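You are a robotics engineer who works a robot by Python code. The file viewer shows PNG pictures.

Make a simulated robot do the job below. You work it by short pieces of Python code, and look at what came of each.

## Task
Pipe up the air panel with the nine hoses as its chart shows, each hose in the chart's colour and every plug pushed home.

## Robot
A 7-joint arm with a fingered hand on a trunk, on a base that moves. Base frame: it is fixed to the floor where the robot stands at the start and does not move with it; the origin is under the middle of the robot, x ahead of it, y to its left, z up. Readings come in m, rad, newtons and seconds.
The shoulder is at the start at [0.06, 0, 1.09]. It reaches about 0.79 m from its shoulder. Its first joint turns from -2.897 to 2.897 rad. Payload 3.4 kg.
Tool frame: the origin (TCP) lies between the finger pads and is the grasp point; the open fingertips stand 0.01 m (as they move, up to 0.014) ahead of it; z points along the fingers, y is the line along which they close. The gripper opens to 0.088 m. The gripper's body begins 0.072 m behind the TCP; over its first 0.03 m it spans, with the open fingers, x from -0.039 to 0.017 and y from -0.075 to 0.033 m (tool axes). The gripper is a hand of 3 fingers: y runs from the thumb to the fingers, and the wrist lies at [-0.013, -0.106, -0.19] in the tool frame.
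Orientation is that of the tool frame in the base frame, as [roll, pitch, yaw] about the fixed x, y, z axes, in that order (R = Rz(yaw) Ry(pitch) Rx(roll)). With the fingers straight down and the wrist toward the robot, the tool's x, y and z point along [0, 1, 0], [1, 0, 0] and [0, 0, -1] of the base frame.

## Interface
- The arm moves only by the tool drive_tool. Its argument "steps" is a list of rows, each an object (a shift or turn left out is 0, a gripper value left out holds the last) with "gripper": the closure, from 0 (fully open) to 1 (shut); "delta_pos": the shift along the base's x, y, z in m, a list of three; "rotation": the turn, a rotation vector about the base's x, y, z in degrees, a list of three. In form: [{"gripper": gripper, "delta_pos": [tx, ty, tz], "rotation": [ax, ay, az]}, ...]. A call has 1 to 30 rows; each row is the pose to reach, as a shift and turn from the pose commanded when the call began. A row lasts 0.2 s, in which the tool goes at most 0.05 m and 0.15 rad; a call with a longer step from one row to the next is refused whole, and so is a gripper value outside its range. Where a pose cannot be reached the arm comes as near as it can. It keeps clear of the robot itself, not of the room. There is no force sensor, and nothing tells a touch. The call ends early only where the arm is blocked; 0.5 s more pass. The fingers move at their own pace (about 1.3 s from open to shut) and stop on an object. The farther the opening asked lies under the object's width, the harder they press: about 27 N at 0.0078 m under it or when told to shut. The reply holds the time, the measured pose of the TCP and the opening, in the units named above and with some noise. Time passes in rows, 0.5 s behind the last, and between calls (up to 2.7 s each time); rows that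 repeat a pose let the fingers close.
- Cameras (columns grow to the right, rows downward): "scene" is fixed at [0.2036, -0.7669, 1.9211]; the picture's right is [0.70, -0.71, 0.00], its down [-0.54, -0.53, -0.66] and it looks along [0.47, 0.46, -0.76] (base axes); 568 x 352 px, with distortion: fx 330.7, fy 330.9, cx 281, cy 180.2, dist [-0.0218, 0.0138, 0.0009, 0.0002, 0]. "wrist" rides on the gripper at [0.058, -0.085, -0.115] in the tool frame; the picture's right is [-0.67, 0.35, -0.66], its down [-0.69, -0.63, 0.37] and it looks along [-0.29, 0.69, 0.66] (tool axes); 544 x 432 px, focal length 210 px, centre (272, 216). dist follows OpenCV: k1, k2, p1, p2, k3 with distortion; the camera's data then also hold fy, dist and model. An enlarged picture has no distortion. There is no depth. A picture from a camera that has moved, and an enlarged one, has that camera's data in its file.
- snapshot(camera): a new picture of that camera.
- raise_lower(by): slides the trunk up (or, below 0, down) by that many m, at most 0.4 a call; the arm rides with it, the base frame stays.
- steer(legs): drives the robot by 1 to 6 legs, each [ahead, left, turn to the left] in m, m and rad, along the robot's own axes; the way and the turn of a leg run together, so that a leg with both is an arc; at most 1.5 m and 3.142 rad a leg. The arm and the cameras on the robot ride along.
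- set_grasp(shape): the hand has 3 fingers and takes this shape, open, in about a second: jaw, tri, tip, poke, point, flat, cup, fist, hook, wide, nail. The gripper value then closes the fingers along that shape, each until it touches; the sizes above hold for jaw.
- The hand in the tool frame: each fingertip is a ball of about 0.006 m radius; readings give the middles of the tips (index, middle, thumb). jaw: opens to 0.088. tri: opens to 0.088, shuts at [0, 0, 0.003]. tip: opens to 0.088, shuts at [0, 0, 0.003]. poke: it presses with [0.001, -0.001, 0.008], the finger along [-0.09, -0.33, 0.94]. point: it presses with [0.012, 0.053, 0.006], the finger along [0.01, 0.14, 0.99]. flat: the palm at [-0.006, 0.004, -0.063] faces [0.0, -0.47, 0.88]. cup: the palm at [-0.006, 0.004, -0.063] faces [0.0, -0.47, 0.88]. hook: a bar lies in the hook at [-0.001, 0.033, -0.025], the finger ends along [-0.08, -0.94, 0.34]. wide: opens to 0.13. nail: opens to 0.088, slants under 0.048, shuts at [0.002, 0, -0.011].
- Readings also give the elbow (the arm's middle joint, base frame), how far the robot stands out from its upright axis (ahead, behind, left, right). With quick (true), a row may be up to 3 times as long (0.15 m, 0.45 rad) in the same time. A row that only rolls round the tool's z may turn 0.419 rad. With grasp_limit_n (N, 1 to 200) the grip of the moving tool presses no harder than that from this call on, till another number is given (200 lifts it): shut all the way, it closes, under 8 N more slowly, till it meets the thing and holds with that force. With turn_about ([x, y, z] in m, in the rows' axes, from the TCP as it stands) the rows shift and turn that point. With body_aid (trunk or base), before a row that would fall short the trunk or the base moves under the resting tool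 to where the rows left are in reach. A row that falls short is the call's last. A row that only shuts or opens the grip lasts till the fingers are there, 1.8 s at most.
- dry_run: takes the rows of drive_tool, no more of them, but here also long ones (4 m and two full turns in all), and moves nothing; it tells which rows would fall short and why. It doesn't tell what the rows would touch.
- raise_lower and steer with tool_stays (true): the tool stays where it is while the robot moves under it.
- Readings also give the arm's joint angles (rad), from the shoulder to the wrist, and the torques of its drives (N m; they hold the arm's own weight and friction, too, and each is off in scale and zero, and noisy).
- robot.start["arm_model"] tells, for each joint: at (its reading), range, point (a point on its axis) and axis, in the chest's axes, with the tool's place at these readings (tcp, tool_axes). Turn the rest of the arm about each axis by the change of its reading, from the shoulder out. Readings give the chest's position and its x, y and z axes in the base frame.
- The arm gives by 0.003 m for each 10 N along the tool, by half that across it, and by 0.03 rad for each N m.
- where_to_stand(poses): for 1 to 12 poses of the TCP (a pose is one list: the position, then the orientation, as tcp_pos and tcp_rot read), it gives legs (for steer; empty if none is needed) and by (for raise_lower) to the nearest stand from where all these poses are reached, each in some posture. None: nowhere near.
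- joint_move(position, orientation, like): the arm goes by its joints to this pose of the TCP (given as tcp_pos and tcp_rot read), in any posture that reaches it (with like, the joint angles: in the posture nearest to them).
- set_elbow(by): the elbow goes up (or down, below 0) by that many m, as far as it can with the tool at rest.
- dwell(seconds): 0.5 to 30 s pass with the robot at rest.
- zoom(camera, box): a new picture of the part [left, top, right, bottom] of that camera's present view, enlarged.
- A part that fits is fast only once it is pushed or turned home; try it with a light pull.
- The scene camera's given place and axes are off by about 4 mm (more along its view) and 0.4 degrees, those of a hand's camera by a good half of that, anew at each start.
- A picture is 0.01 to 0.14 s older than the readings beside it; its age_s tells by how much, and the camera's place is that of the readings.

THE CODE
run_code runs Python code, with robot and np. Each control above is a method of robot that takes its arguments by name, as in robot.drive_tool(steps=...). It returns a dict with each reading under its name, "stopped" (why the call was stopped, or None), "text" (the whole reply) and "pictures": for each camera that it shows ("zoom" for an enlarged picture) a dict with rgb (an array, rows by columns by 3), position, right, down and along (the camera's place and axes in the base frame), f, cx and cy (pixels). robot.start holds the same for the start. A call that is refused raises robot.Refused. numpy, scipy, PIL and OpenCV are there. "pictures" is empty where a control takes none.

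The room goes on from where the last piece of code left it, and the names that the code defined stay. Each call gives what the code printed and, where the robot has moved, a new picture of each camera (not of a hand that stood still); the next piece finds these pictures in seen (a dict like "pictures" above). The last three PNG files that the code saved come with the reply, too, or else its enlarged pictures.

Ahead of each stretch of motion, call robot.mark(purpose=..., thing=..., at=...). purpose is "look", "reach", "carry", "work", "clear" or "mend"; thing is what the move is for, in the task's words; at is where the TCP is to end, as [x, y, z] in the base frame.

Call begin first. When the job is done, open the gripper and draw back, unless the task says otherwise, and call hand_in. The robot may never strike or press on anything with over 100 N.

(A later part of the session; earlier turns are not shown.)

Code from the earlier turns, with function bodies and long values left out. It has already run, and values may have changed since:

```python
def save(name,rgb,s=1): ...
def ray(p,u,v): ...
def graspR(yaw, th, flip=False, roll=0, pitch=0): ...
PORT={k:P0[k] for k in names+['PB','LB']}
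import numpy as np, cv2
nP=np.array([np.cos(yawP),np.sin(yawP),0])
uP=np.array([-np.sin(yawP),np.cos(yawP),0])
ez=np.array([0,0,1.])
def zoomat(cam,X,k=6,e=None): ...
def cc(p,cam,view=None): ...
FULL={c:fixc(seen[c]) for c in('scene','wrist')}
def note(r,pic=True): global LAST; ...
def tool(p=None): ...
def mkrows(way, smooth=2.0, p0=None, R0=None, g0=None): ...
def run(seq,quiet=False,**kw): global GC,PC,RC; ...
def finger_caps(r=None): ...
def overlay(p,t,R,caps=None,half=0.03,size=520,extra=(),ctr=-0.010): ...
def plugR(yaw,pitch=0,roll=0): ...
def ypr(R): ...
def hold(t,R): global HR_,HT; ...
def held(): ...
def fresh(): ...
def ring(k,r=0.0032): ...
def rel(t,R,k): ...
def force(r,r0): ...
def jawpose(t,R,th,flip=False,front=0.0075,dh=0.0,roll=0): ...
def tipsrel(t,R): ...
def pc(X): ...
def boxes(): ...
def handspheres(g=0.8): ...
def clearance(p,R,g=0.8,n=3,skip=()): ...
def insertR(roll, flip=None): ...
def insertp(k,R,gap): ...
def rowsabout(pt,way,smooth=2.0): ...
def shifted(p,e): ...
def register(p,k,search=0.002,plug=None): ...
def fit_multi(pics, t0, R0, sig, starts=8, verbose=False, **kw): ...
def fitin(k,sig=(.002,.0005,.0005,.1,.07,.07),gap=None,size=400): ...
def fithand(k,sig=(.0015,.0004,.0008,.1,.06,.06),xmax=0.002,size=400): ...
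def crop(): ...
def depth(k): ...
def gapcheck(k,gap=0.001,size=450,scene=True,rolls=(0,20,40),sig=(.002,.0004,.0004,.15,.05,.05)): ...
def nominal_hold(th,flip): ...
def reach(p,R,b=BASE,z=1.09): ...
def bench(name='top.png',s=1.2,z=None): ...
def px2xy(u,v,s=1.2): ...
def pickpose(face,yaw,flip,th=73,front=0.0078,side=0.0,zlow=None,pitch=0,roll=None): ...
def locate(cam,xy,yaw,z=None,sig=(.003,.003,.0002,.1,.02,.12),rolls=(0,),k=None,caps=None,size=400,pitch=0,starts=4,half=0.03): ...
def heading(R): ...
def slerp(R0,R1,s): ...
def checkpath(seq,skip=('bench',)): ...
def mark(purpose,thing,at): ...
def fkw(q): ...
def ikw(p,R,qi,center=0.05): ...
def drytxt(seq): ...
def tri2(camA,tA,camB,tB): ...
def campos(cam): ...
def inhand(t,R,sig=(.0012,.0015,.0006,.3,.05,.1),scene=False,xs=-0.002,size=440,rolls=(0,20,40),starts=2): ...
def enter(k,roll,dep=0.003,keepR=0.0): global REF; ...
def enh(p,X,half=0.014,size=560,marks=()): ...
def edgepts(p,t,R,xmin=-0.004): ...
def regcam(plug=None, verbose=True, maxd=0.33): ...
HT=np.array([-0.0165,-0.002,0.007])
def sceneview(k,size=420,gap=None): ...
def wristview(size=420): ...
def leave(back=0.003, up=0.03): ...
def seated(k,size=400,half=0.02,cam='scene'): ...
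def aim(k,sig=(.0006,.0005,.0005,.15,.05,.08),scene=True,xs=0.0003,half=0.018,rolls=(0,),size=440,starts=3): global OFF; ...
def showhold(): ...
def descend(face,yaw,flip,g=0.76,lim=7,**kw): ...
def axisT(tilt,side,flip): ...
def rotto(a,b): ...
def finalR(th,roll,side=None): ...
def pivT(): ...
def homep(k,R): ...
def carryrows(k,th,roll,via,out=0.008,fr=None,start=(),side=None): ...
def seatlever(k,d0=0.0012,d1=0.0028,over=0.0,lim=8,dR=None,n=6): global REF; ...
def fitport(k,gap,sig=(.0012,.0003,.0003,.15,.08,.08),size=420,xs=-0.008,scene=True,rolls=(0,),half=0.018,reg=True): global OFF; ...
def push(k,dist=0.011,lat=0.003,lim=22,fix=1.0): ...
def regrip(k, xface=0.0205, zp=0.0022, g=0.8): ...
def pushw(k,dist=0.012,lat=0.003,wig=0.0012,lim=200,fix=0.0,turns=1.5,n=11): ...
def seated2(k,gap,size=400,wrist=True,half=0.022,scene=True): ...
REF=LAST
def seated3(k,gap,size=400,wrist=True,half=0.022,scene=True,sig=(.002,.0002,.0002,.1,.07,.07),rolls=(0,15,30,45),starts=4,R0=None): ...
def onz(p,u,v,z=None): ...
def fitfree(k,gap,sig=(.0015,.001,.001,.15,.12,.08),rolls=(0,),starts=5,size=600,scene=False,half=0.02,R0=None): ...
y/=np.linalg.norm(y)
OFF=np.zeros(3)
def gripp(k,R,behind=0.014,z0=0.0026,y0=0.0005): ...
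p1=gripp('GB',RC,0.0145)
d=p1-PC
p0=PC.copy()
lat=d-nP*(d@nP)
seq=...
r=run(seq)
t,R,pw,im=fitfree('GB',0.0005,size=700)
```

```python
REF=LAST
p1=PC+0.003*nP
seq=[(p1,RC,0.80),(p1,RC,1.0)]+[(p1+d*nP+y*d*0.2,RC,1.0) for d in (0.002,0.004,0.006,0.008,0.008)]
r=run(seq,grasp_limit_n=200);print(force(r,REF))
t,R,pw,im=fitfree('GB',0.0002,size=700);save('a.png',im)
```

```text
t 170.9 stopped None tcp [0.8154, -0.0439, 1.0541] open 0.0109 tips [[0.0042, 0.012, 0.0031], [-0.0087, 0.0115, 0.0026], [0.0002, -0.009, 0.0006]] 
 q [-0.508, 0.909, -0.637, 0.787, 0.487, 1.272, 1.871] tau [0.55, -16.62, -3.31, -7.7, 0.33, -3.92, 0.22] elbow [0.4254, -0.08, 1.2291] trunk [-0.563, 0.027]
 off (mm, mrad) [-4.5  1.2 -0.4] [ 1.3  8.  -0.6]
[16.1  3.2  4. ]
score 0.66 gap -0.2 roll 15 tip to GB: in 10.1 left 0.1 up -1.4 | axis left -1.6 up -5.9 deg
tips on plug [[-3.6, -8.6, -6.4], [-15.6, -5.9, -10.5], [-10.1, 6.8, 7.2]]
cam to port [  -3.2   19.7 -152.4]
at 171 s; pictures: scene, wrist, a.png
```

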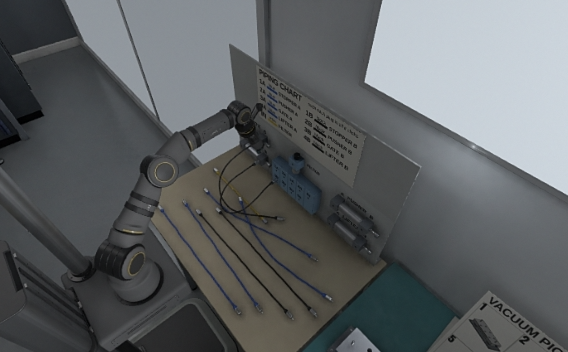

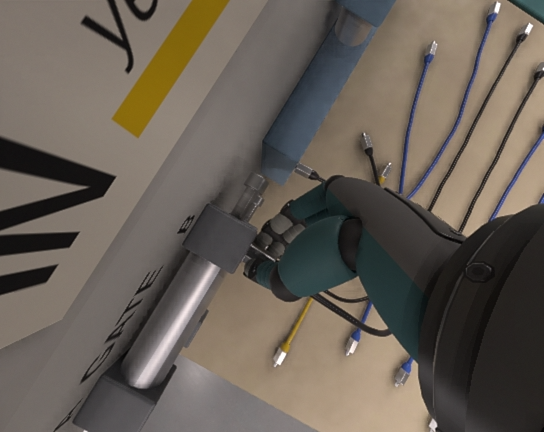

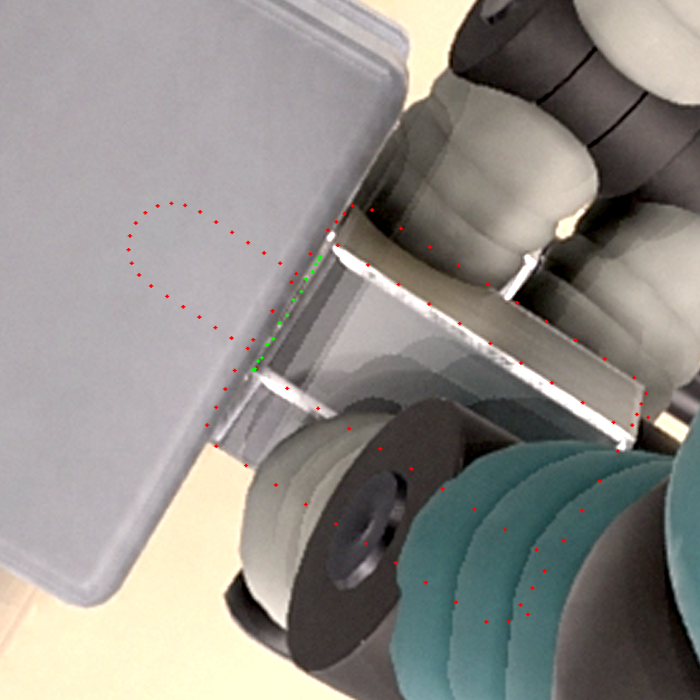

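```python
p0=PC.copy()
seq=[(p0-d*nP-y*min(d,0.008)*0.2,RC,1.0) for d in (0.003,0.006,0.008,0.0095,0.0095)]
r=run(seq,grasp_limit_n=200);print(force(r,REF))
t,R,pw,im=fitfree('GB',0.0002,size=700);save('a.png',im)
```

```text
t 172.2 stopped None tcp [0.8143, -0.0428, 1.053] open 0.0109 tips [[0.0044, 0.0111, 0.0028], [-0.0087, 0.0115, 0.0026], [0.0005, -0.0089, 0.0001]] 
 q [-0.541, 0.864, -0.646, 0.874, 0.476, 1.223, 1.861] tau [-0.96, -13.91, -1.83, -3.95, -0.02, 0.41, -0.13] elbow [0.4138, -0.0735, 1.2367] trunk [-0.563, 0.027]
 off (mm, mrad) [ 3.8 -0.  -0.1] [-0.2 -3.4 -2.1]
[-3.7  0.4  0.9]
score 0.60 gap -1.0 roll 15 tip to GB: in 11.0 left -2.2 up 1.4 | axis left -3.7 up 3.5 deg
tips on plug [[-6.3, -8.2, -6.6], [-18.9, -6.4, -9.7], [-11.1, 6.1, 7.4]]
cam to port [  -0.2   21.4 -151.8]
at 172 s; pictures: scene, wrist, a.png
```

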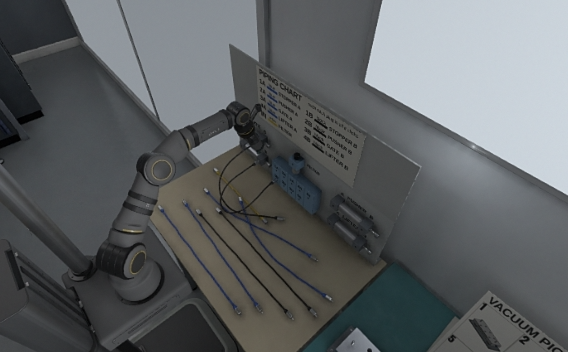

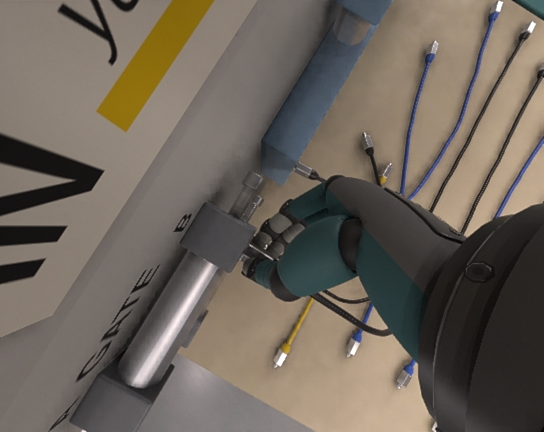

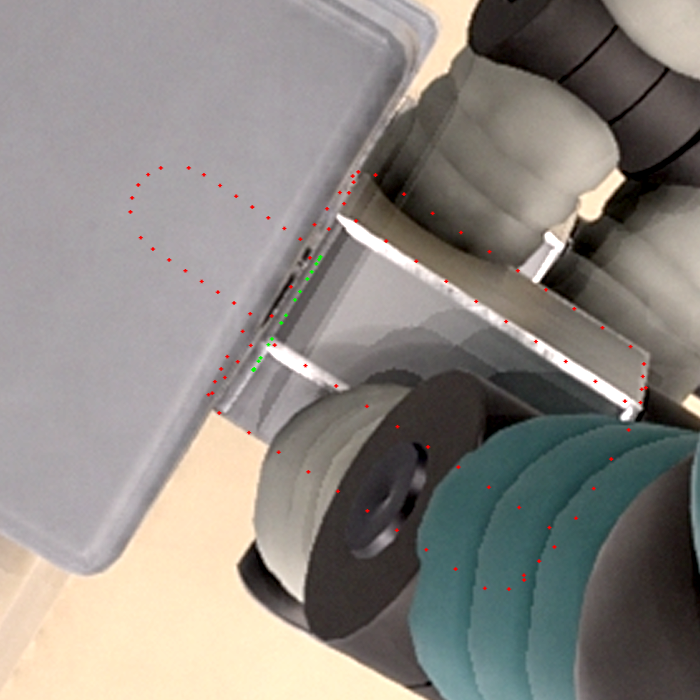

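```python
p0=PC.copy()
seq=[(p0-d*nP,RC,1.0) for d in (0.002,0.0042,0.0042)]
r=run(seq,grasp_limit_n=200);print(force(r,REF))
t,R,pw,im=fitfree('GB',0.0002,size=700);save('a.png',im)
```

```text
t 173.0 stopped None tcp [0.8123, -0.0423, 1.0518] open 0.0109 tips [[0.0044, 0.0111, 0.0028], [-0.0087, 0.0115, 0.0026], [0.0021, -0.0088, 0.0009]] 
 q [-0.557, 0.841, -0.648, 0.915, 0.471, 1.206, 1.855] tau [-0.97, -13.07, -1.52, -2.58, -0.18, 1.57, -0.18] elbow [0.4128, -0.0724, 1.2446] trunk [-0.563, 0.027]
 off (mm, mrad) [ 5.2  1.4 -0.2] [-1.1 -6.3 -1.2]
[-8.8 -0.8 -0.2]
score 0.50 gap 0.4 roll 17 tip to GB: in 9.4 left -0.5 up 3.3 | axis left -3.2 up 11.0 deg
tips on plug [[-8.6, -8.3, -6.1], [-21.5, -6.5, -7.5], [-9.8, 6.1, 7.8]]
cam to port [   3.1   19.8 -151.8]
at 173 s; pictures: scene, wrist, a.png
```

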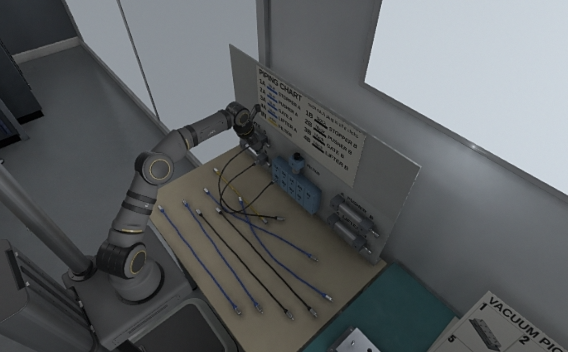

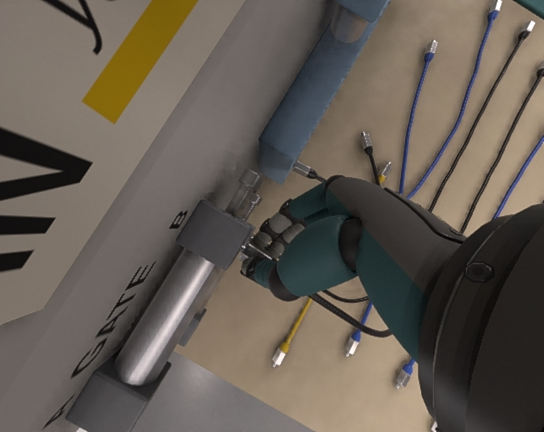

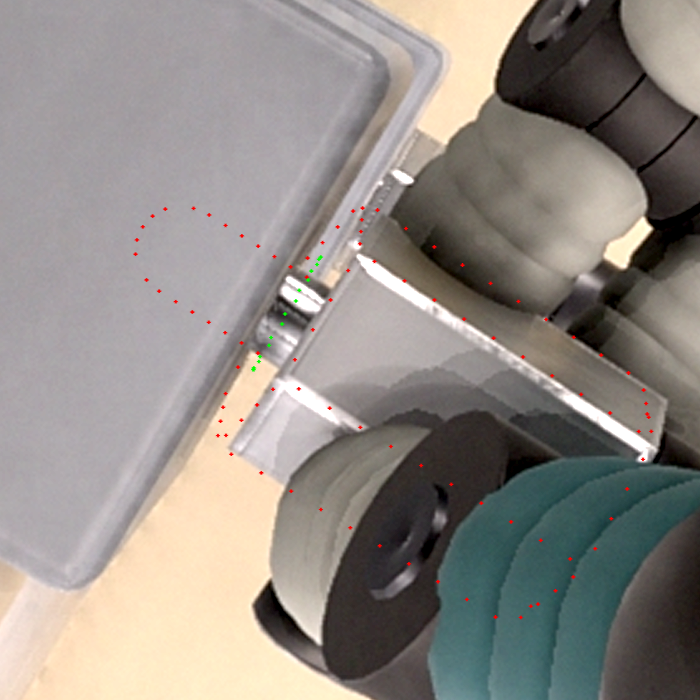

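```python
p1=gripp('GB',RC,0.0027+0.0175);d=p1-PC;print((np.array([d@nP,d@uP,d[2]])*1e3).round(1))
p0=PC.copy()
seq=[(p0+0.004*nP,RC,1.0),(p0+0.004*nP,RC,0.80),((p0+0.004*nP+p1)/2,RC,0.80),(p1,RC,0.80),(p1,RC,1.0)]
r=run(seq,grasp_limit_n=200);print(force(r,REF))
t,R,pw,im0=fitfree('GB',0.0027,size=600)
seq=[(p1+d*nP+y*min(d,0.008)*0.25,RC,1.0) for d in (0.0025,0.005,0.007,0.009,0.011,0.011)]
r=run(seq,grasp_limit_n=200);print(force(r,REF))
t,R,pw,im=fitfree('GB',0.0002,size=600);save('a.png',np.hstack([im0,im]))
```

```text
[-3.  0.  0.]
t 176.0 stopped None tcp [0.8044, -0.0424, 1.0519] open 0.0068 tips [[0.0065, 0.0112, 0.0025], [-0.0092, 0.0105, 0.0037], [0.0008, -0.01, 0.002]] 
 q [-0.572, 0.82, -0.651, 0.953, 0.464, 1.196, 1.852] tau [-0.75, -13.77, -2.34, -4.63, 0.03, -0.31, -0.04] elbow [0.4101, -0.0696, 1.2453] trunk [-0.563, 0.027]
 off (mm, mrad) [ 2.   1.1 -0.6] [ 0.6 -1.4 -0.9]
[0.  0.8 0.8]
score 0.61 gap 1.3 roll 17 tip to GB: in 8.7 left -0.1 up -0.1 | axis left -1.9 up 1.4 deg
tips on plug [[-11.1, -9.7, -5.4], [-25.6, -5.3, -9.8], [-16.9, 7.4, 7.2]]
cam to port [   8.5   20.5 -151.3]
t 177.6 stopped None tcp [0.8091, -0.0436, 1.0527] open 0.0067 tips [[0.005, 0.0103, 0.0031], [-0.0101, 0.0094, 0.0045], [-0.0017, -0.0085, 0.0016]] 
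 q [-0.538, 0.866, -0.641, 0.867, 0.473, 1.239, 1.864] tau [0.29, -16.01, -2.85, -8.52, 0.68, -3.52, 0.22] elbow [0.4196, -0.0747, 1.237] trunk [-0.563, 0.027]
 off (mm, mrad) [-4.7 -1.4  0.2] [-1.1  8.5 -3.2]
[14.8  4.   3.9]
score 0.63 gap -0.9 roll 16 tip to GB: in 10.9 left -0.6 up -0.9 | axis left 0.9 up -1.2 deg
tips on plug [[-10.3, -8.4, -3.7], [-23.8, -3.2, -8.5], [-17.1, 6.7, 7.5]]
cam to port [   2.6   21.7 -153.3]
at 178 s; pictures: scene, wrist, a.png
```

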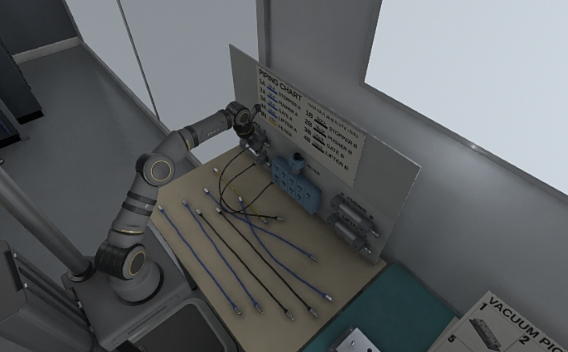

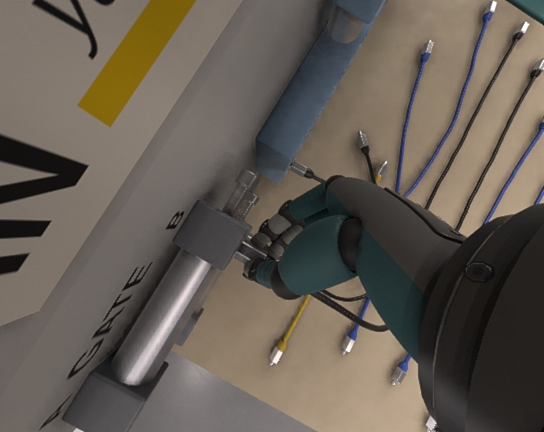

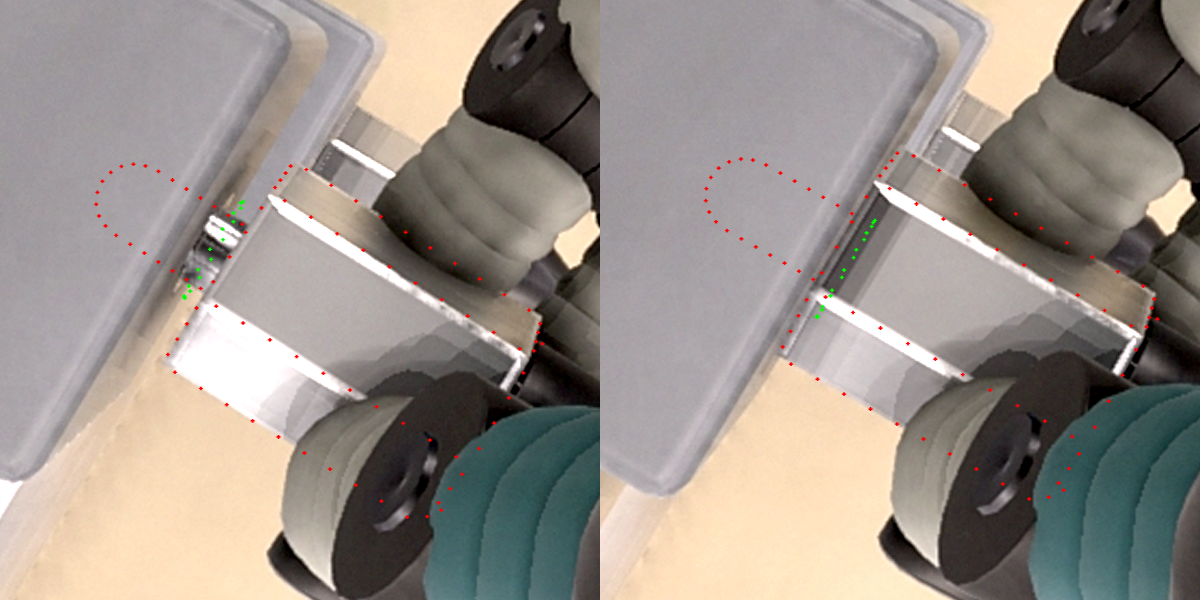

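```python
p0=PC.copy()
seq=[(p0-d*nP-y*min(d,0.008)*0.25,RC,1.0) for d in (0.003,0.006,0.009,0.0115,0.0135,0.0135)]
r=run(seq,grasp_limit_n=200);print(force(r,REF))
t,R,pw,im=fitfree('GB',0.0002,size=600);save('a.png',im)
```

```text
t 179.0 stopped None tcp [0.8063, -0.0408, 1.053] open 0.0057 tips [[0.0059, 0.0107, 0.0036], [-0.0112, 0.0079, 0.0027], [0.0035, -0.0096, 0.0022]] 
 q [-0.604, 0.822, -0.703, 0.974, 0.504, 1.189, 1.833] tau [-1.23, -12.8, -1.82, -2.73, -0.1, 1.46, -0.24] elbow [0.4058, -0.0671, 1.2507] trunk [-0.563, 0.027]
 off (mm, mrad) [4.1 1.4 0.8] [-1.5 -6.2  0.2]
[-8.3 -0.5 -0.3]
score 0.68 gap 0.7 roll 16 tip to GB: in 9.3 left 0.1 up -0.7 | axis left -1.7 up -1.0 deg
tips on plug [[-12.1, -8.2, -4.8], [-28.5, -3.2, -7.5], [-15.7, 7.0, 8.5]]
cam to port [   9.7   19.7 -152.8]
at 179 s; pictures: scene, wrist, a.png
```

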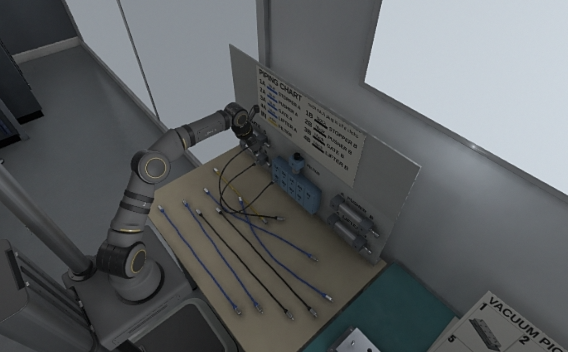

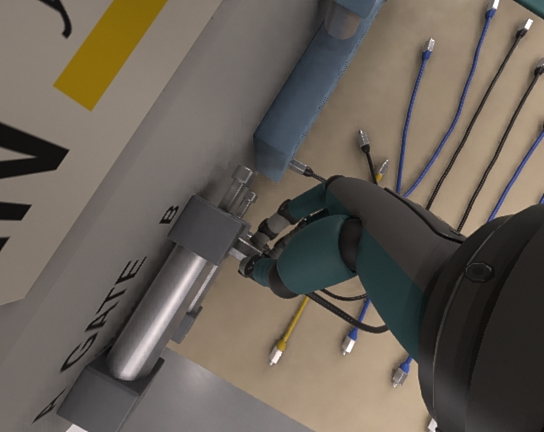

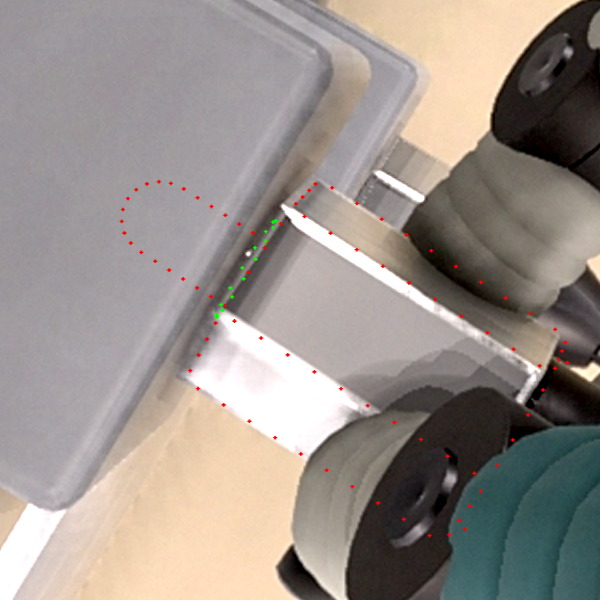

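```python
p0=PC.copy()
seq=[(p0+d*nP,RC,1.0) for d in (0.0025,0.0048,0.0048)]
r=run(seq,grasp_limit_n=200);print(force(r,REF))
t,R,pw,im=fitfree('GB',0.0002,size=600)
p6=shifted(cc(zoomat('wrist',PORT['GB'],6),'wrist'),OFF)
save('a.png',np.hstack([im,enh(p6,PORT['GB'],0.009,600)]))
```

```text
t 179.7 stopped None tcp [0.8058, -0.0417, 1.0535] open 0.0054 tips [[0.0059, 0.0107, 0.0036], [-0.0118, 0.0078, 0.0037], [0.0027, -0.0094, 0.0031]] 
 q [-0.588, 0.838, -0.698, 0.944, 0.51, 1.206, 1.834] tau [1.24, -12.63, -2.6, -4.57, -0.15, -0.06, 0.02] elbow [0.4106, -0.068, 1.2456] trunk [-0.563, 0.027]
 off (mm, mrad) [0.8 0.4 0.3] [ 0.6 -2.5  1.2]
[ 0.1 -1.  -0.4]
score 0.65 gap -0.8 roll 17 tip to GB: in 10.8 left -1.2 up -0.7 | axis left -1.8 up -0.1 deg
tips on plug [[-12.0, -8.1, -5.1], [-28.7, -2.4, -8.3], [-15.9, 7.6, 7.3]]
cam to port [   7.5   21.3 -152.2]
at 180 s; pictures: scene, wrist, a.png
```

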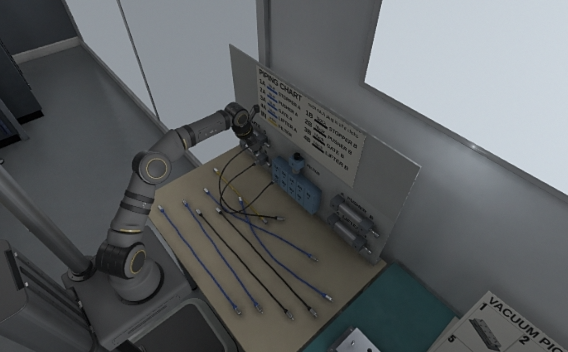

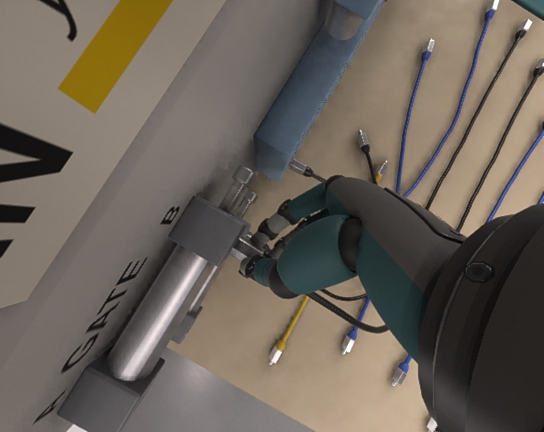

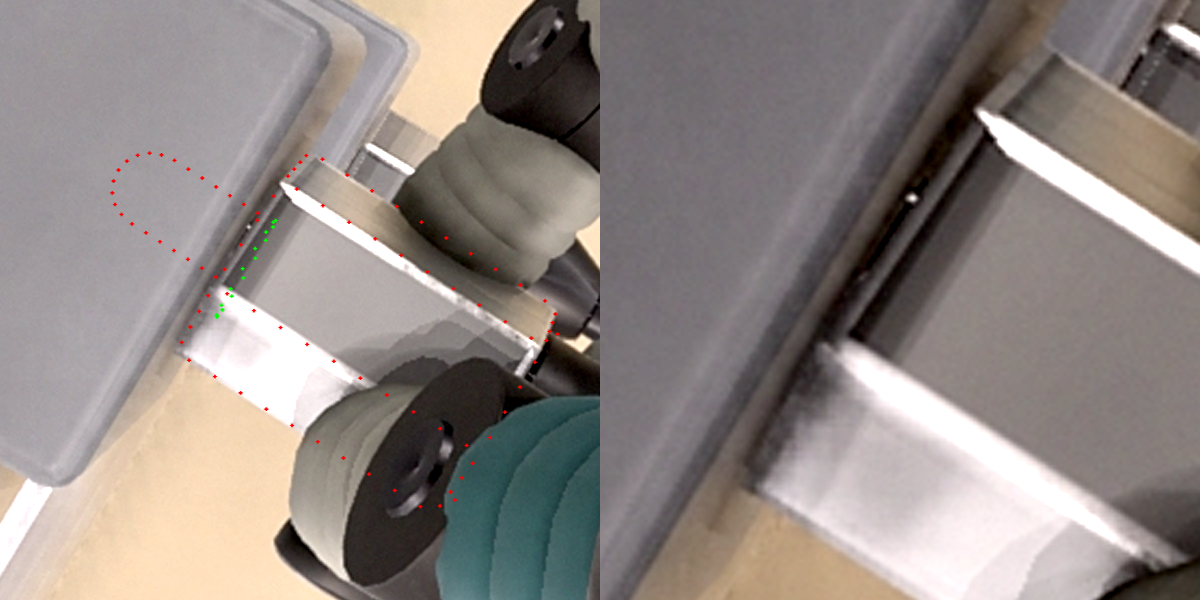

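```python
p0=PC.copy()
seq=[(p0-d*nP,RC,1.0) for d in (0.003,0.006,0.0085,0.0085)]
r=run(seq,grasp_limit_n=200);print(force(r,REF))
t,R,pw,im=fitfree('GB',0.0005,size=600)
p6=shifted(cc(zoomat('wrist',PORT['GB'],6),'wrist'),OFF)
save('a.png',np.hstack([im,enh(p6,PORT['GB'],0.009,600)]))
```

```text
t 181.0 stopped None tcp [0.7959, -0.0428, 1.0527] open 0.0053 tips [[0.0059, 0.0107, 0.0036], [-0.0118, 0.0078, 0.0037], [0.0019, -0.0096, 0.0023]] 
 q [-0.625, 0.796, -0.707, 1.023, 0.496, 1.175, 1.829] tau [0.8, -12.63, -2.93, -3.98, -0.24, -0.09, 0.02] elbow [0.4024, -0.0624, 1.2546] trunk [-0.563, 0.027]
 off (mm, mrad) [ 0.1  0.5 -0. ] [-1.  -3.9 -0.9]
[ 0.1 -1.2 -0.7]
score 0.36 gap 0.3 roll 18 tip to GB: in 9.7 left -2.4 up 1.4 | axis left -4.6 up 5.0 deg
tips on plug [[-20.3, -8.7, -4.8], [-37.5, -3.8, -6.5], [-24.8, 6.6, 8.5]]
cam to port [  17.    21.1 -151.9]
at 181 s; pictures: scene, wrist, a.png
```

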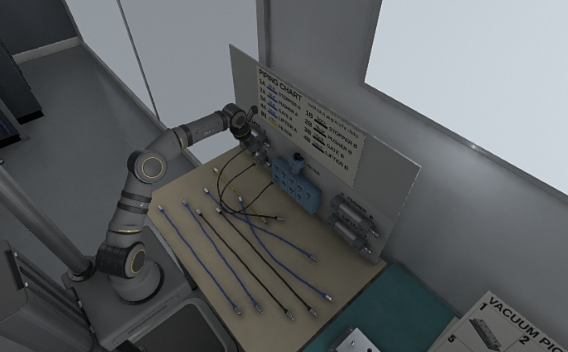

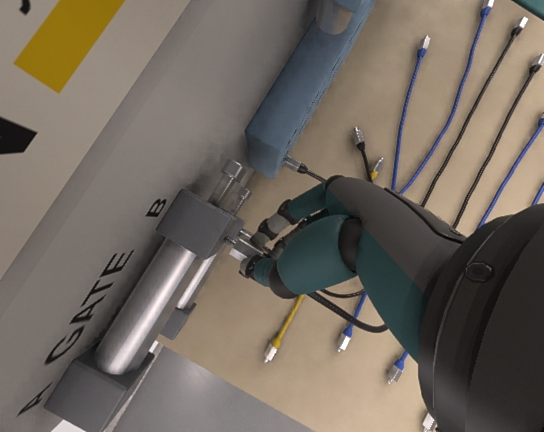

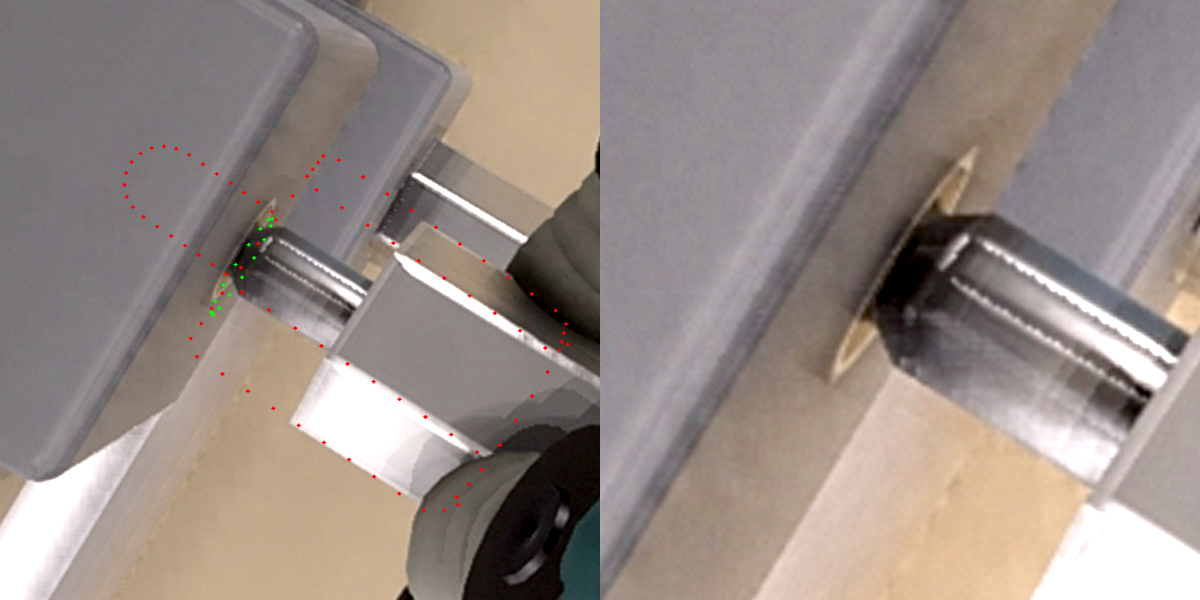

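```python
p0=PC.copy();mark('mend','black hose plug into GATE B',p0+0.012*nP)
seq=[(p0-d*nP,RC,1.0) for d in (0.004,0.008)]+[(p0+d*nP,RC,1.0) for d in (-0.005,-0.002,0.001)]
seq+=[(p0+d*nP+y*np.clip(d-0.004,0,0.008)*0.28,RC,1.0) for d in (0.004,0.0065,0.009,0.0115,0.014,0.0165,0.019,0.021,0.021)]
r=run(seq,grasp_limit_n=200);print(force(r,REF))
t,R,pw,im=fitfree('GB',0.0003,size=600)
p6=shifted(cc(zoomat('wrist',PORT['GB'],6),'wrist'),OFF)
save('a.png',np.hstack([im,enh(p6,PORT['GB'],0.009,600)]))
```

```text
t 184.0 stopped None tcp [0.8116, -0.0434, 1.055] open 0.0054 tips [[0.0052, 0.0112, 0.0037], [-0.0118, 0.0101, 0.0034], [-0.0027, -0.0081, 0.0015]] 
 q [-0.536, 0.901, -0.681, 0.822, 0.518, 1.265, 1.857] tau [1.4, -16.26, -3.5, -9.09, 0.62, -4.74, 0.37] elbow [0.4229, -0.0725, 1.2307] trunk [-0.563, 0.027]
 off (mm, mrad) [-5.8 -0.1 -0.5] [-1.9  9.  -2.1]
[20.9  3.9  3.9]
score 0.63 gap -1.7 roll 15 tip to GB: in 11.7 left -0.2 up -0.5 | axis left 0.5 up -2.5 deg
tips on plug [[-7.8, -8.0, -6.0], [-23.6, -3.3, -10.3], [-16.3, 7.4, 5.5]]
cam to port [  -0.1   20.2 -152.7]
at 184 s; pictures: scene, wrist, a.png
```

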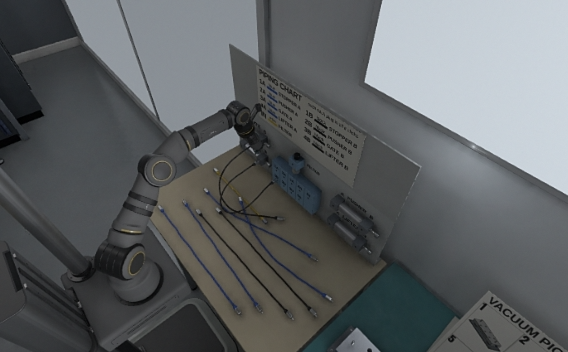

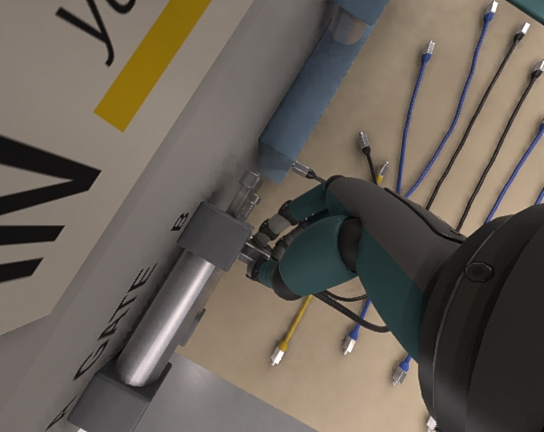

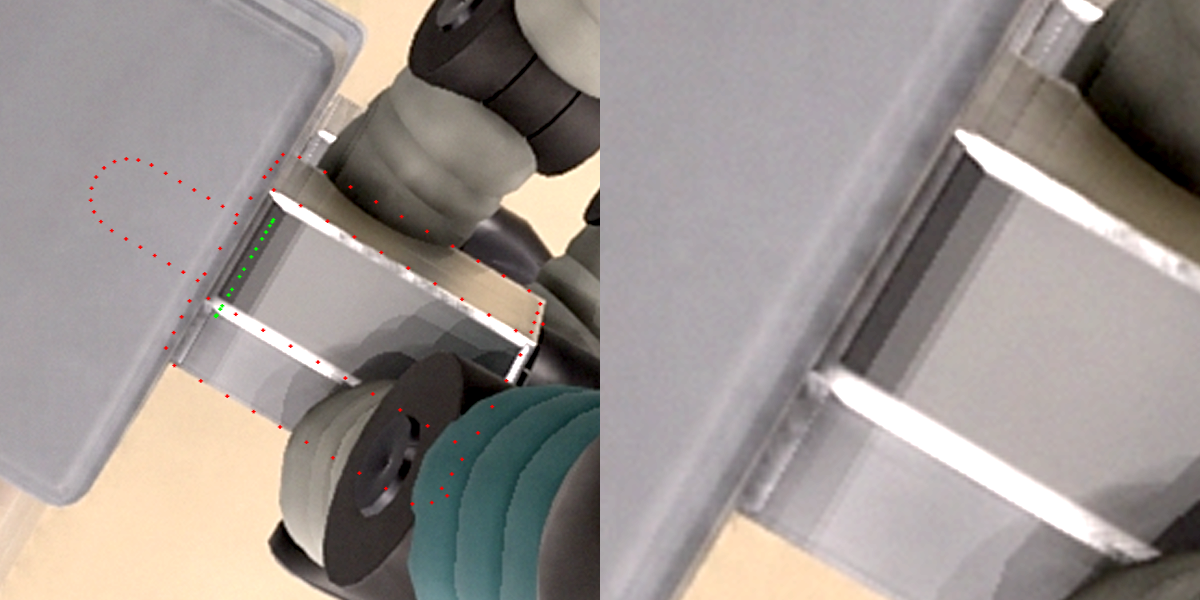

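```python
p0=PC.copy()
def slit(k,half=0.009,size=500):
    p6=shifted(cc(zoomat('wrist',PORT[k],6),'wrist'),OFF);d=PORT[k]-p6['position'];print('cam standoff %.1f'%(d@nP*1e3));return enh(p6,PORT[k],half,size)
seq=[(p0-d*nP-y*min(d,0.008)*0.28,RC,1.0) for d in (0.004,0.008,0.011,0.011)]
r=run(seq,quiet=True);print(force(r,REF));i1=slit('GB')
p0=PC.copy();r=run([(p0-d*nP,RC,1.0) for d in (0.002,0.004)],quiet=True);print(force(r,REF));i2=slit('GB')
save('a.png',np.hstack([i1,i2]))
```

```text
off (mm, mrad) [3.2 0.5 1. ] [-0.  -4.3 -0.6]
[-4.2  0.2 -1.6]
cam standoff 3.9
 off (mm, mrad) [ 3.4  0.4 -0.3] [-1.2 -5.6 -1.9]
[-8.7 -0.6 -1.8]
cam standoff 7.9
at 186 s; pictures: scene, wrist, a.png
```

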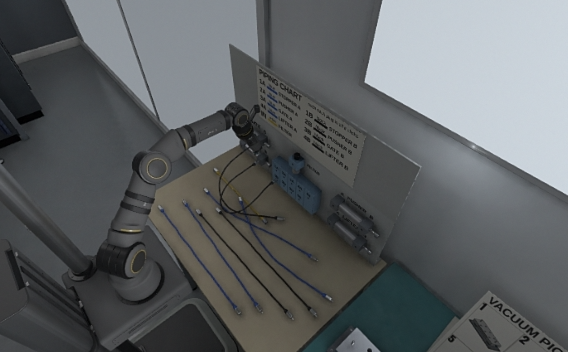

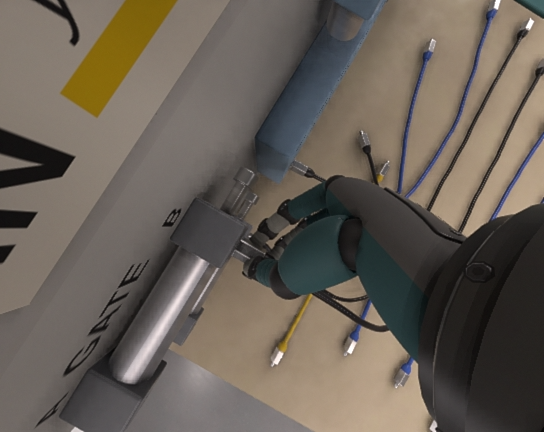

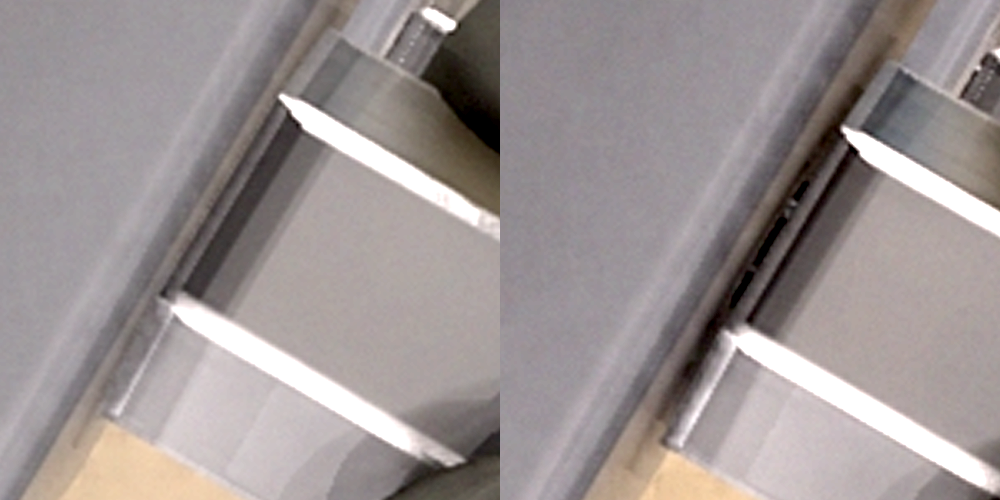

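```python
p0=PC.copy();r=run([(p0-d*nP,RC,1.0) for d in (0.0025,)],quiet=True);print(force(r,REF));i2=slit('GB')
save('a.png',i2)
```

```text
off (mm, mrad) [ 5.   0.3 -1. ] [-1.5 -7.4 -0.7]
[-9.1  0.4 -0.7]
cam standoff 9.0
at 187 s; pictures: scene, wrist, a.png
```

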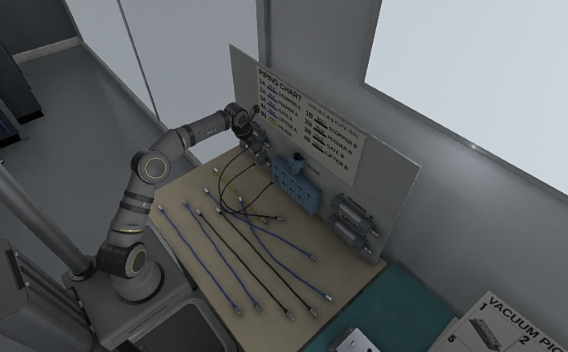

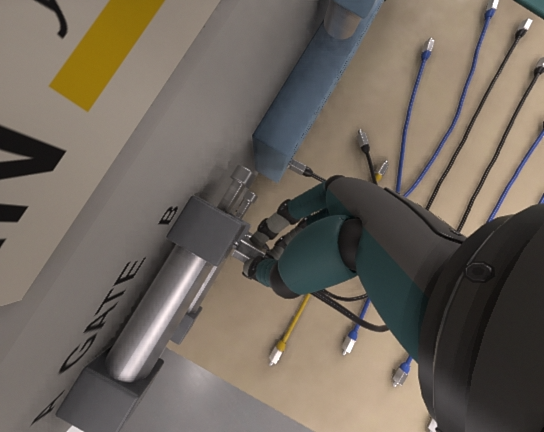

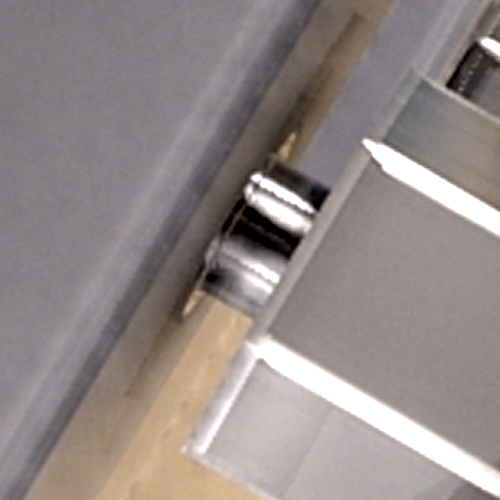

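```python
p0=PC.copy();mark('mend','black hose plug into GATE B',p0+0.012*nP)
seq=[(p0-d*nP,RC,1.0) for d in (0.003,0.006,0.008)]+[(p0+d*nP,RC,1.0) for d in (-0.005,-0.002,0.001)]
seq+=[(p0+d*nP+y*np.clip(d-0.003,0,0.008)*0.28,RC,1.0) for d in (0.0035,0.006,0.0085,0.011,0.0135,0.016,0.018,0.018)]
r=run(seq,grasp_limit_n=200);print(force(r,REF));i1=slit('GB')
p0=PC.copy()
seq=[(p0-d*nP-y*min(d,0.008)*0.28,RC,1.0) for d in (0.004,0.007,0.0098)]
r=run(seq,quiet=True);print(force(r,REF));i2=slit('GB')
save('a.png',np.hstack([i1,i2]))
```

```text
t 190.1 stopped None tcp [0.8165, -0.0445, 1.0539] open 0.0003 tips [[0.0039, -0.0059, -0.0007], [-0.007, 0.0022, 0.0014], [-0.0124, 0.0101, -0.0067]] 
 q [-0.525, 0.908, -0.674, 0.805, 0.515, 1.264, 1.859] tau [0.03, -15.34, -2.62, -5.9, 0.31, -2.11, 0.13] elbow [0.4235, -0.0746, 1.2312] trunk [-0.563, 0.027]
 off (mm, mrad) [-0.4 -1.1  0.7] [ 0.6  0.7 -1.6]
[8.1 2.1 2.3]
cam standoff -4.9
 off (mm, mrad) [-0.  -0.5  0.5] [-1.  -0.8 -2.1]
[0.1 0.  0.4]
cam standoff 4.8
at 192 s; pictures: scene, wrist, a.png
```

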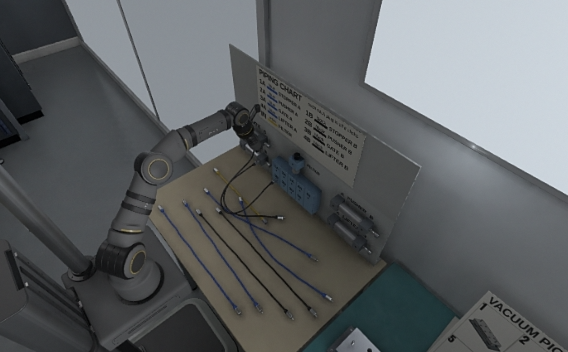

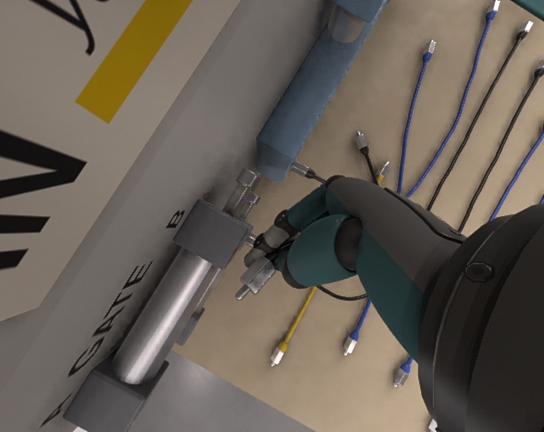

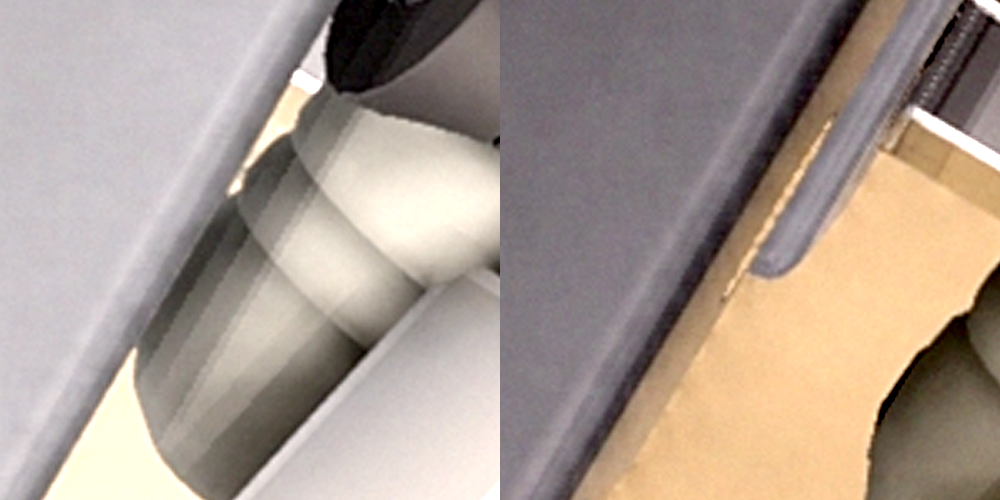

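```python
tp,Rt=tool()
pw=cc(zoomat('wrist',tp,3),'wrist');save('a.png',pw['rgb'],1.6)
bench()
```

```text
at 192 s; pictures: a.png, top.png
```

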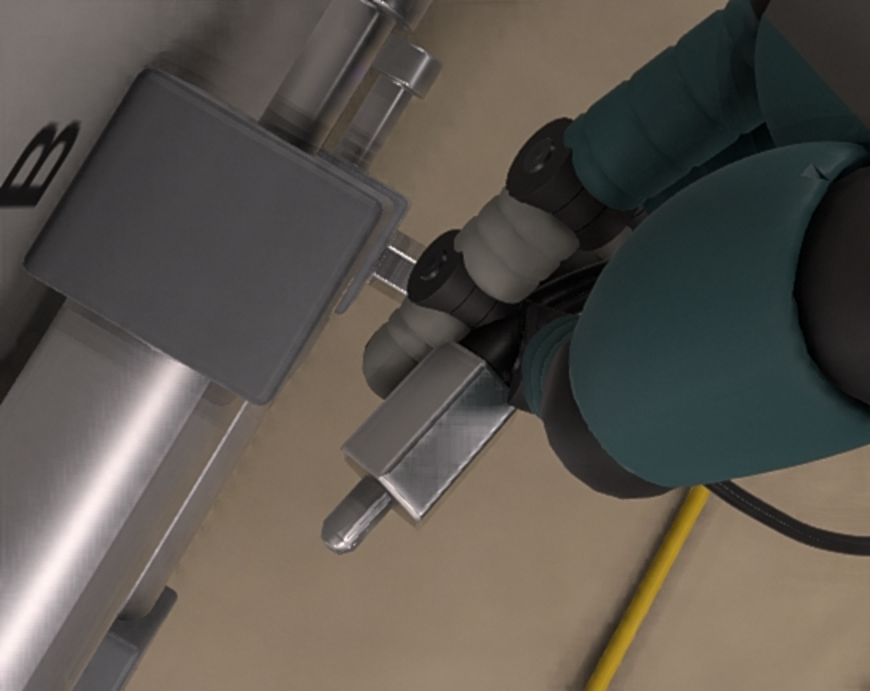

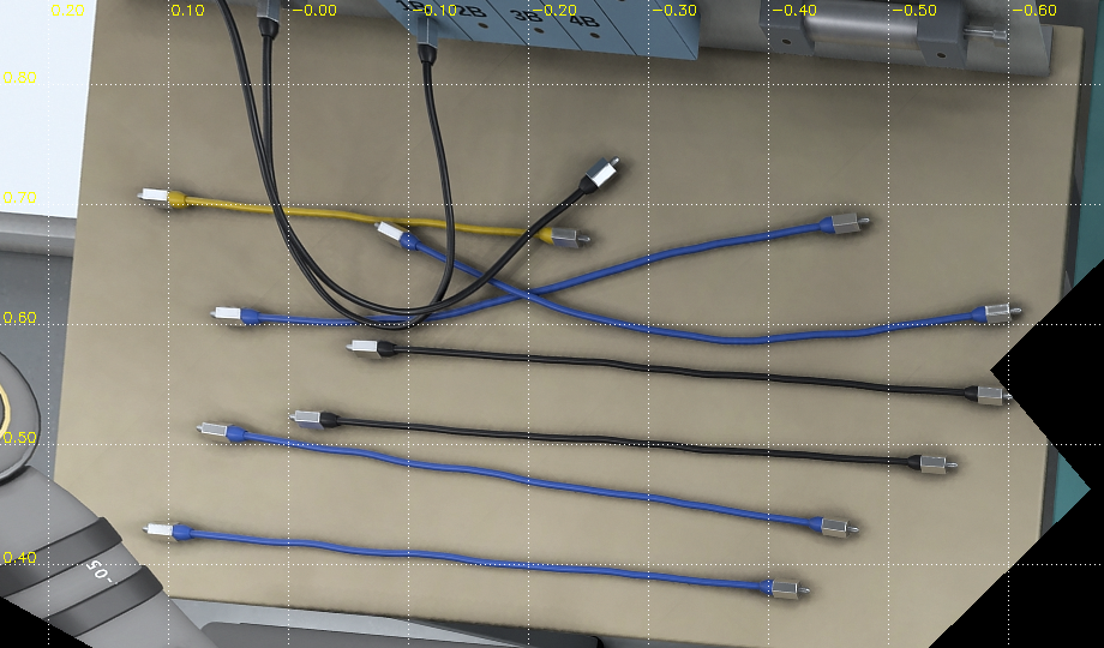

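```python
def atdepth(p,u,v,X):
    o,d=ray(p,u,v);return o+d*((X-o)@p['along'])/(d@p['along'])
X=tp+Rt@np.array([0,-0.015,-0.008])
a=atdepth(pw,385/1.6,487/1.6,X);b=atdepth(pw,483/1.6,378/1.6,X);d=(a-b);print(np.linalg.norm(d));d/=np.linalg.norm(d)
R0=plugR(np.degrees(np.arctan2(d[1],d[0])),-15)
pz=cc(zoomat('wrist',a,5),'wrist')
t,R,sc=fit_multi([pz],a,R0,(.002,.002,.006,.3,.3,.1),starts=8,N=240,rolls=np.radians([0,20,40]),mask=lambda P:P[:,0]>-0.019)
print(sc,t,ypr(R));hold(t,R);print(HT,HR_[:,0]);save('a.png',overlay(pz,t,R,size=500))
```

```text
0.019381058449975296
0.68577520238038 [ 0.8077 -0.0258  1.0629] [ 71.  -13.3  42. ]
[-0.0032 -0.0204  0.0027] [ 0.0665 -0.8708  0.4871]
at 192 s; pictures: a.png
```

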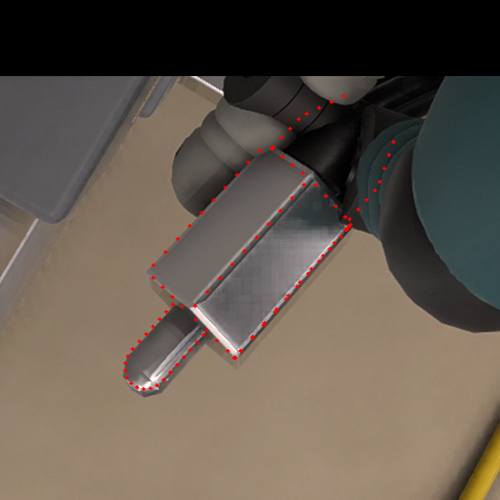

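```python
Rd=graspR(-6,86,False,3);pd=np.array([0.578,0.102,0.8607+0.0115])
print(pd+Rd@HT,Rd@HR_[:,0])
way=[dict(p=PC-0.04*nP+0.005*uP,v=0.02),dict(p=np.array([0.66,0.08,1.01]),R=slerp(RC,Rd,0.6),v=0.036),dict(p=pd+0.04*ez,R=Rd,v=0.03),dict(p=pd,v=0.01)]
seq=mkrows(way);ok=checkpath(seq)
mark('mend','black hose plug, laid down to grip anew',pd)
if ok:
    r=run(seq+[(pd,Rd,0.9),(pd,Rd,0.8),(pd,Rd,0.68)])
    save('a.png',cc(zoomat('wrist',pd,2.5),'wrist')['rgb'],1.3)
```

```text
[0.5771 0.1227 0.8703] [ 0.1933  0.8794 -0.435 ]
17 rows; least clearance (0, ('finger-GB', 10.5)) every row is in reach
t 197.2 stopped None tcp [0.5783, 0.1031, 0.8726] open 0.0248 tips [[0.0044, 0.0194, 0.003], [-0.0098, 0.0197, 0.002], [-0.0007, -0.0203, 0.0031]] 
 q [-1.319, 1.031, -0.707, 1.323, 0.15, 1.346, 2.328] tau [0.14, -12.38, -3.6, -3.31, -0.36, 0.21, -0.01] elbow [0.312, 0.0661, 1.2021] trunk [-0.563, 0.027]
 off (mm, mrad) [0.5 1.4 0.8] [ 0.9 -0.7 -2.6]
at 198 s; pictures: scene, wrist, a.png
```

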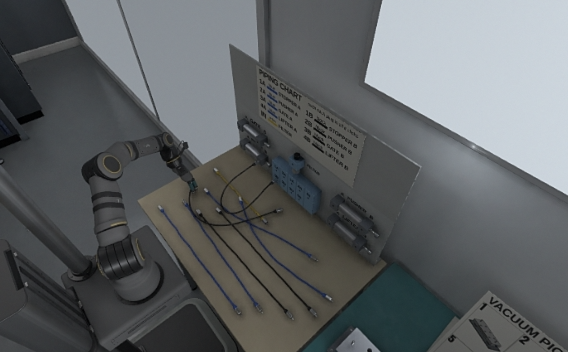

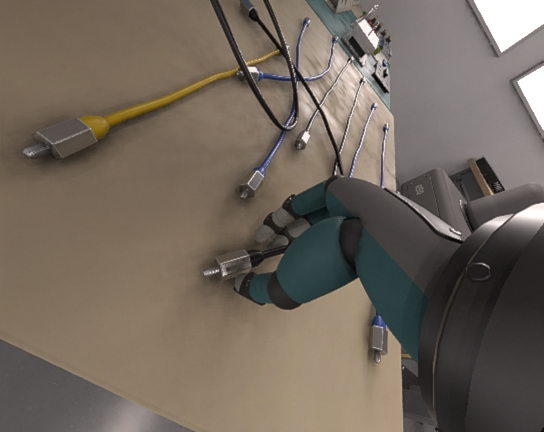

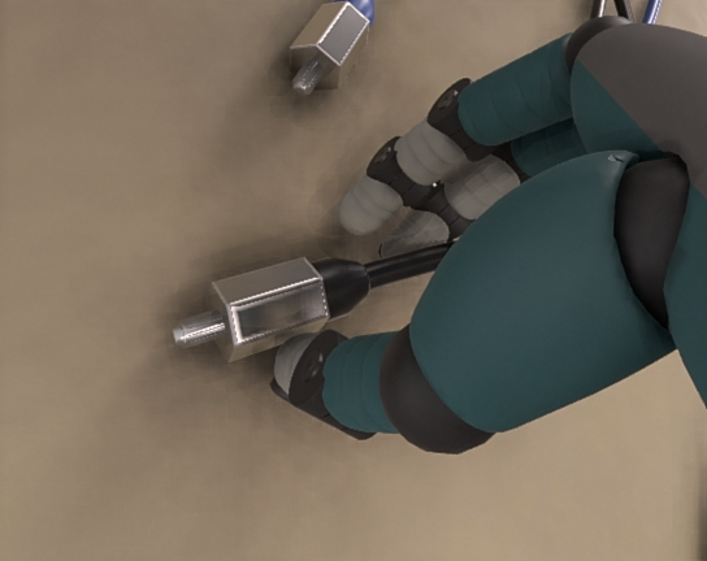

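```python
pw=cc(FULL['wrist'],'wrist')
a=onz(pw,234,264);b=onz(pw,256,258);yaw=np.degrees(np.arctan2(*(a-b)[1::-1]));print(a,yaw)
t,R,im=locate('wrist',a,yaw,rolls=(0,15,30,45),caps=finger_caps(),size=500,sig=(.003,.003,.0005,.1,.05,.12));tipsrel(t,R)
save('a.png',im);bench()
```

```text
[0.591  0.1149 0.8676] 44.331139273188235
wrist face [0.5995 0.1234 0.8678] ypr [45.8  6.6 44.5] score 0.59
tips on plug [[-41.2, -14.4, -3.4], [-50.1, -3.4, -4.4], [-13.4, 14.0, 1.5]]
at 198 s; pictures: a.png, top.png
```

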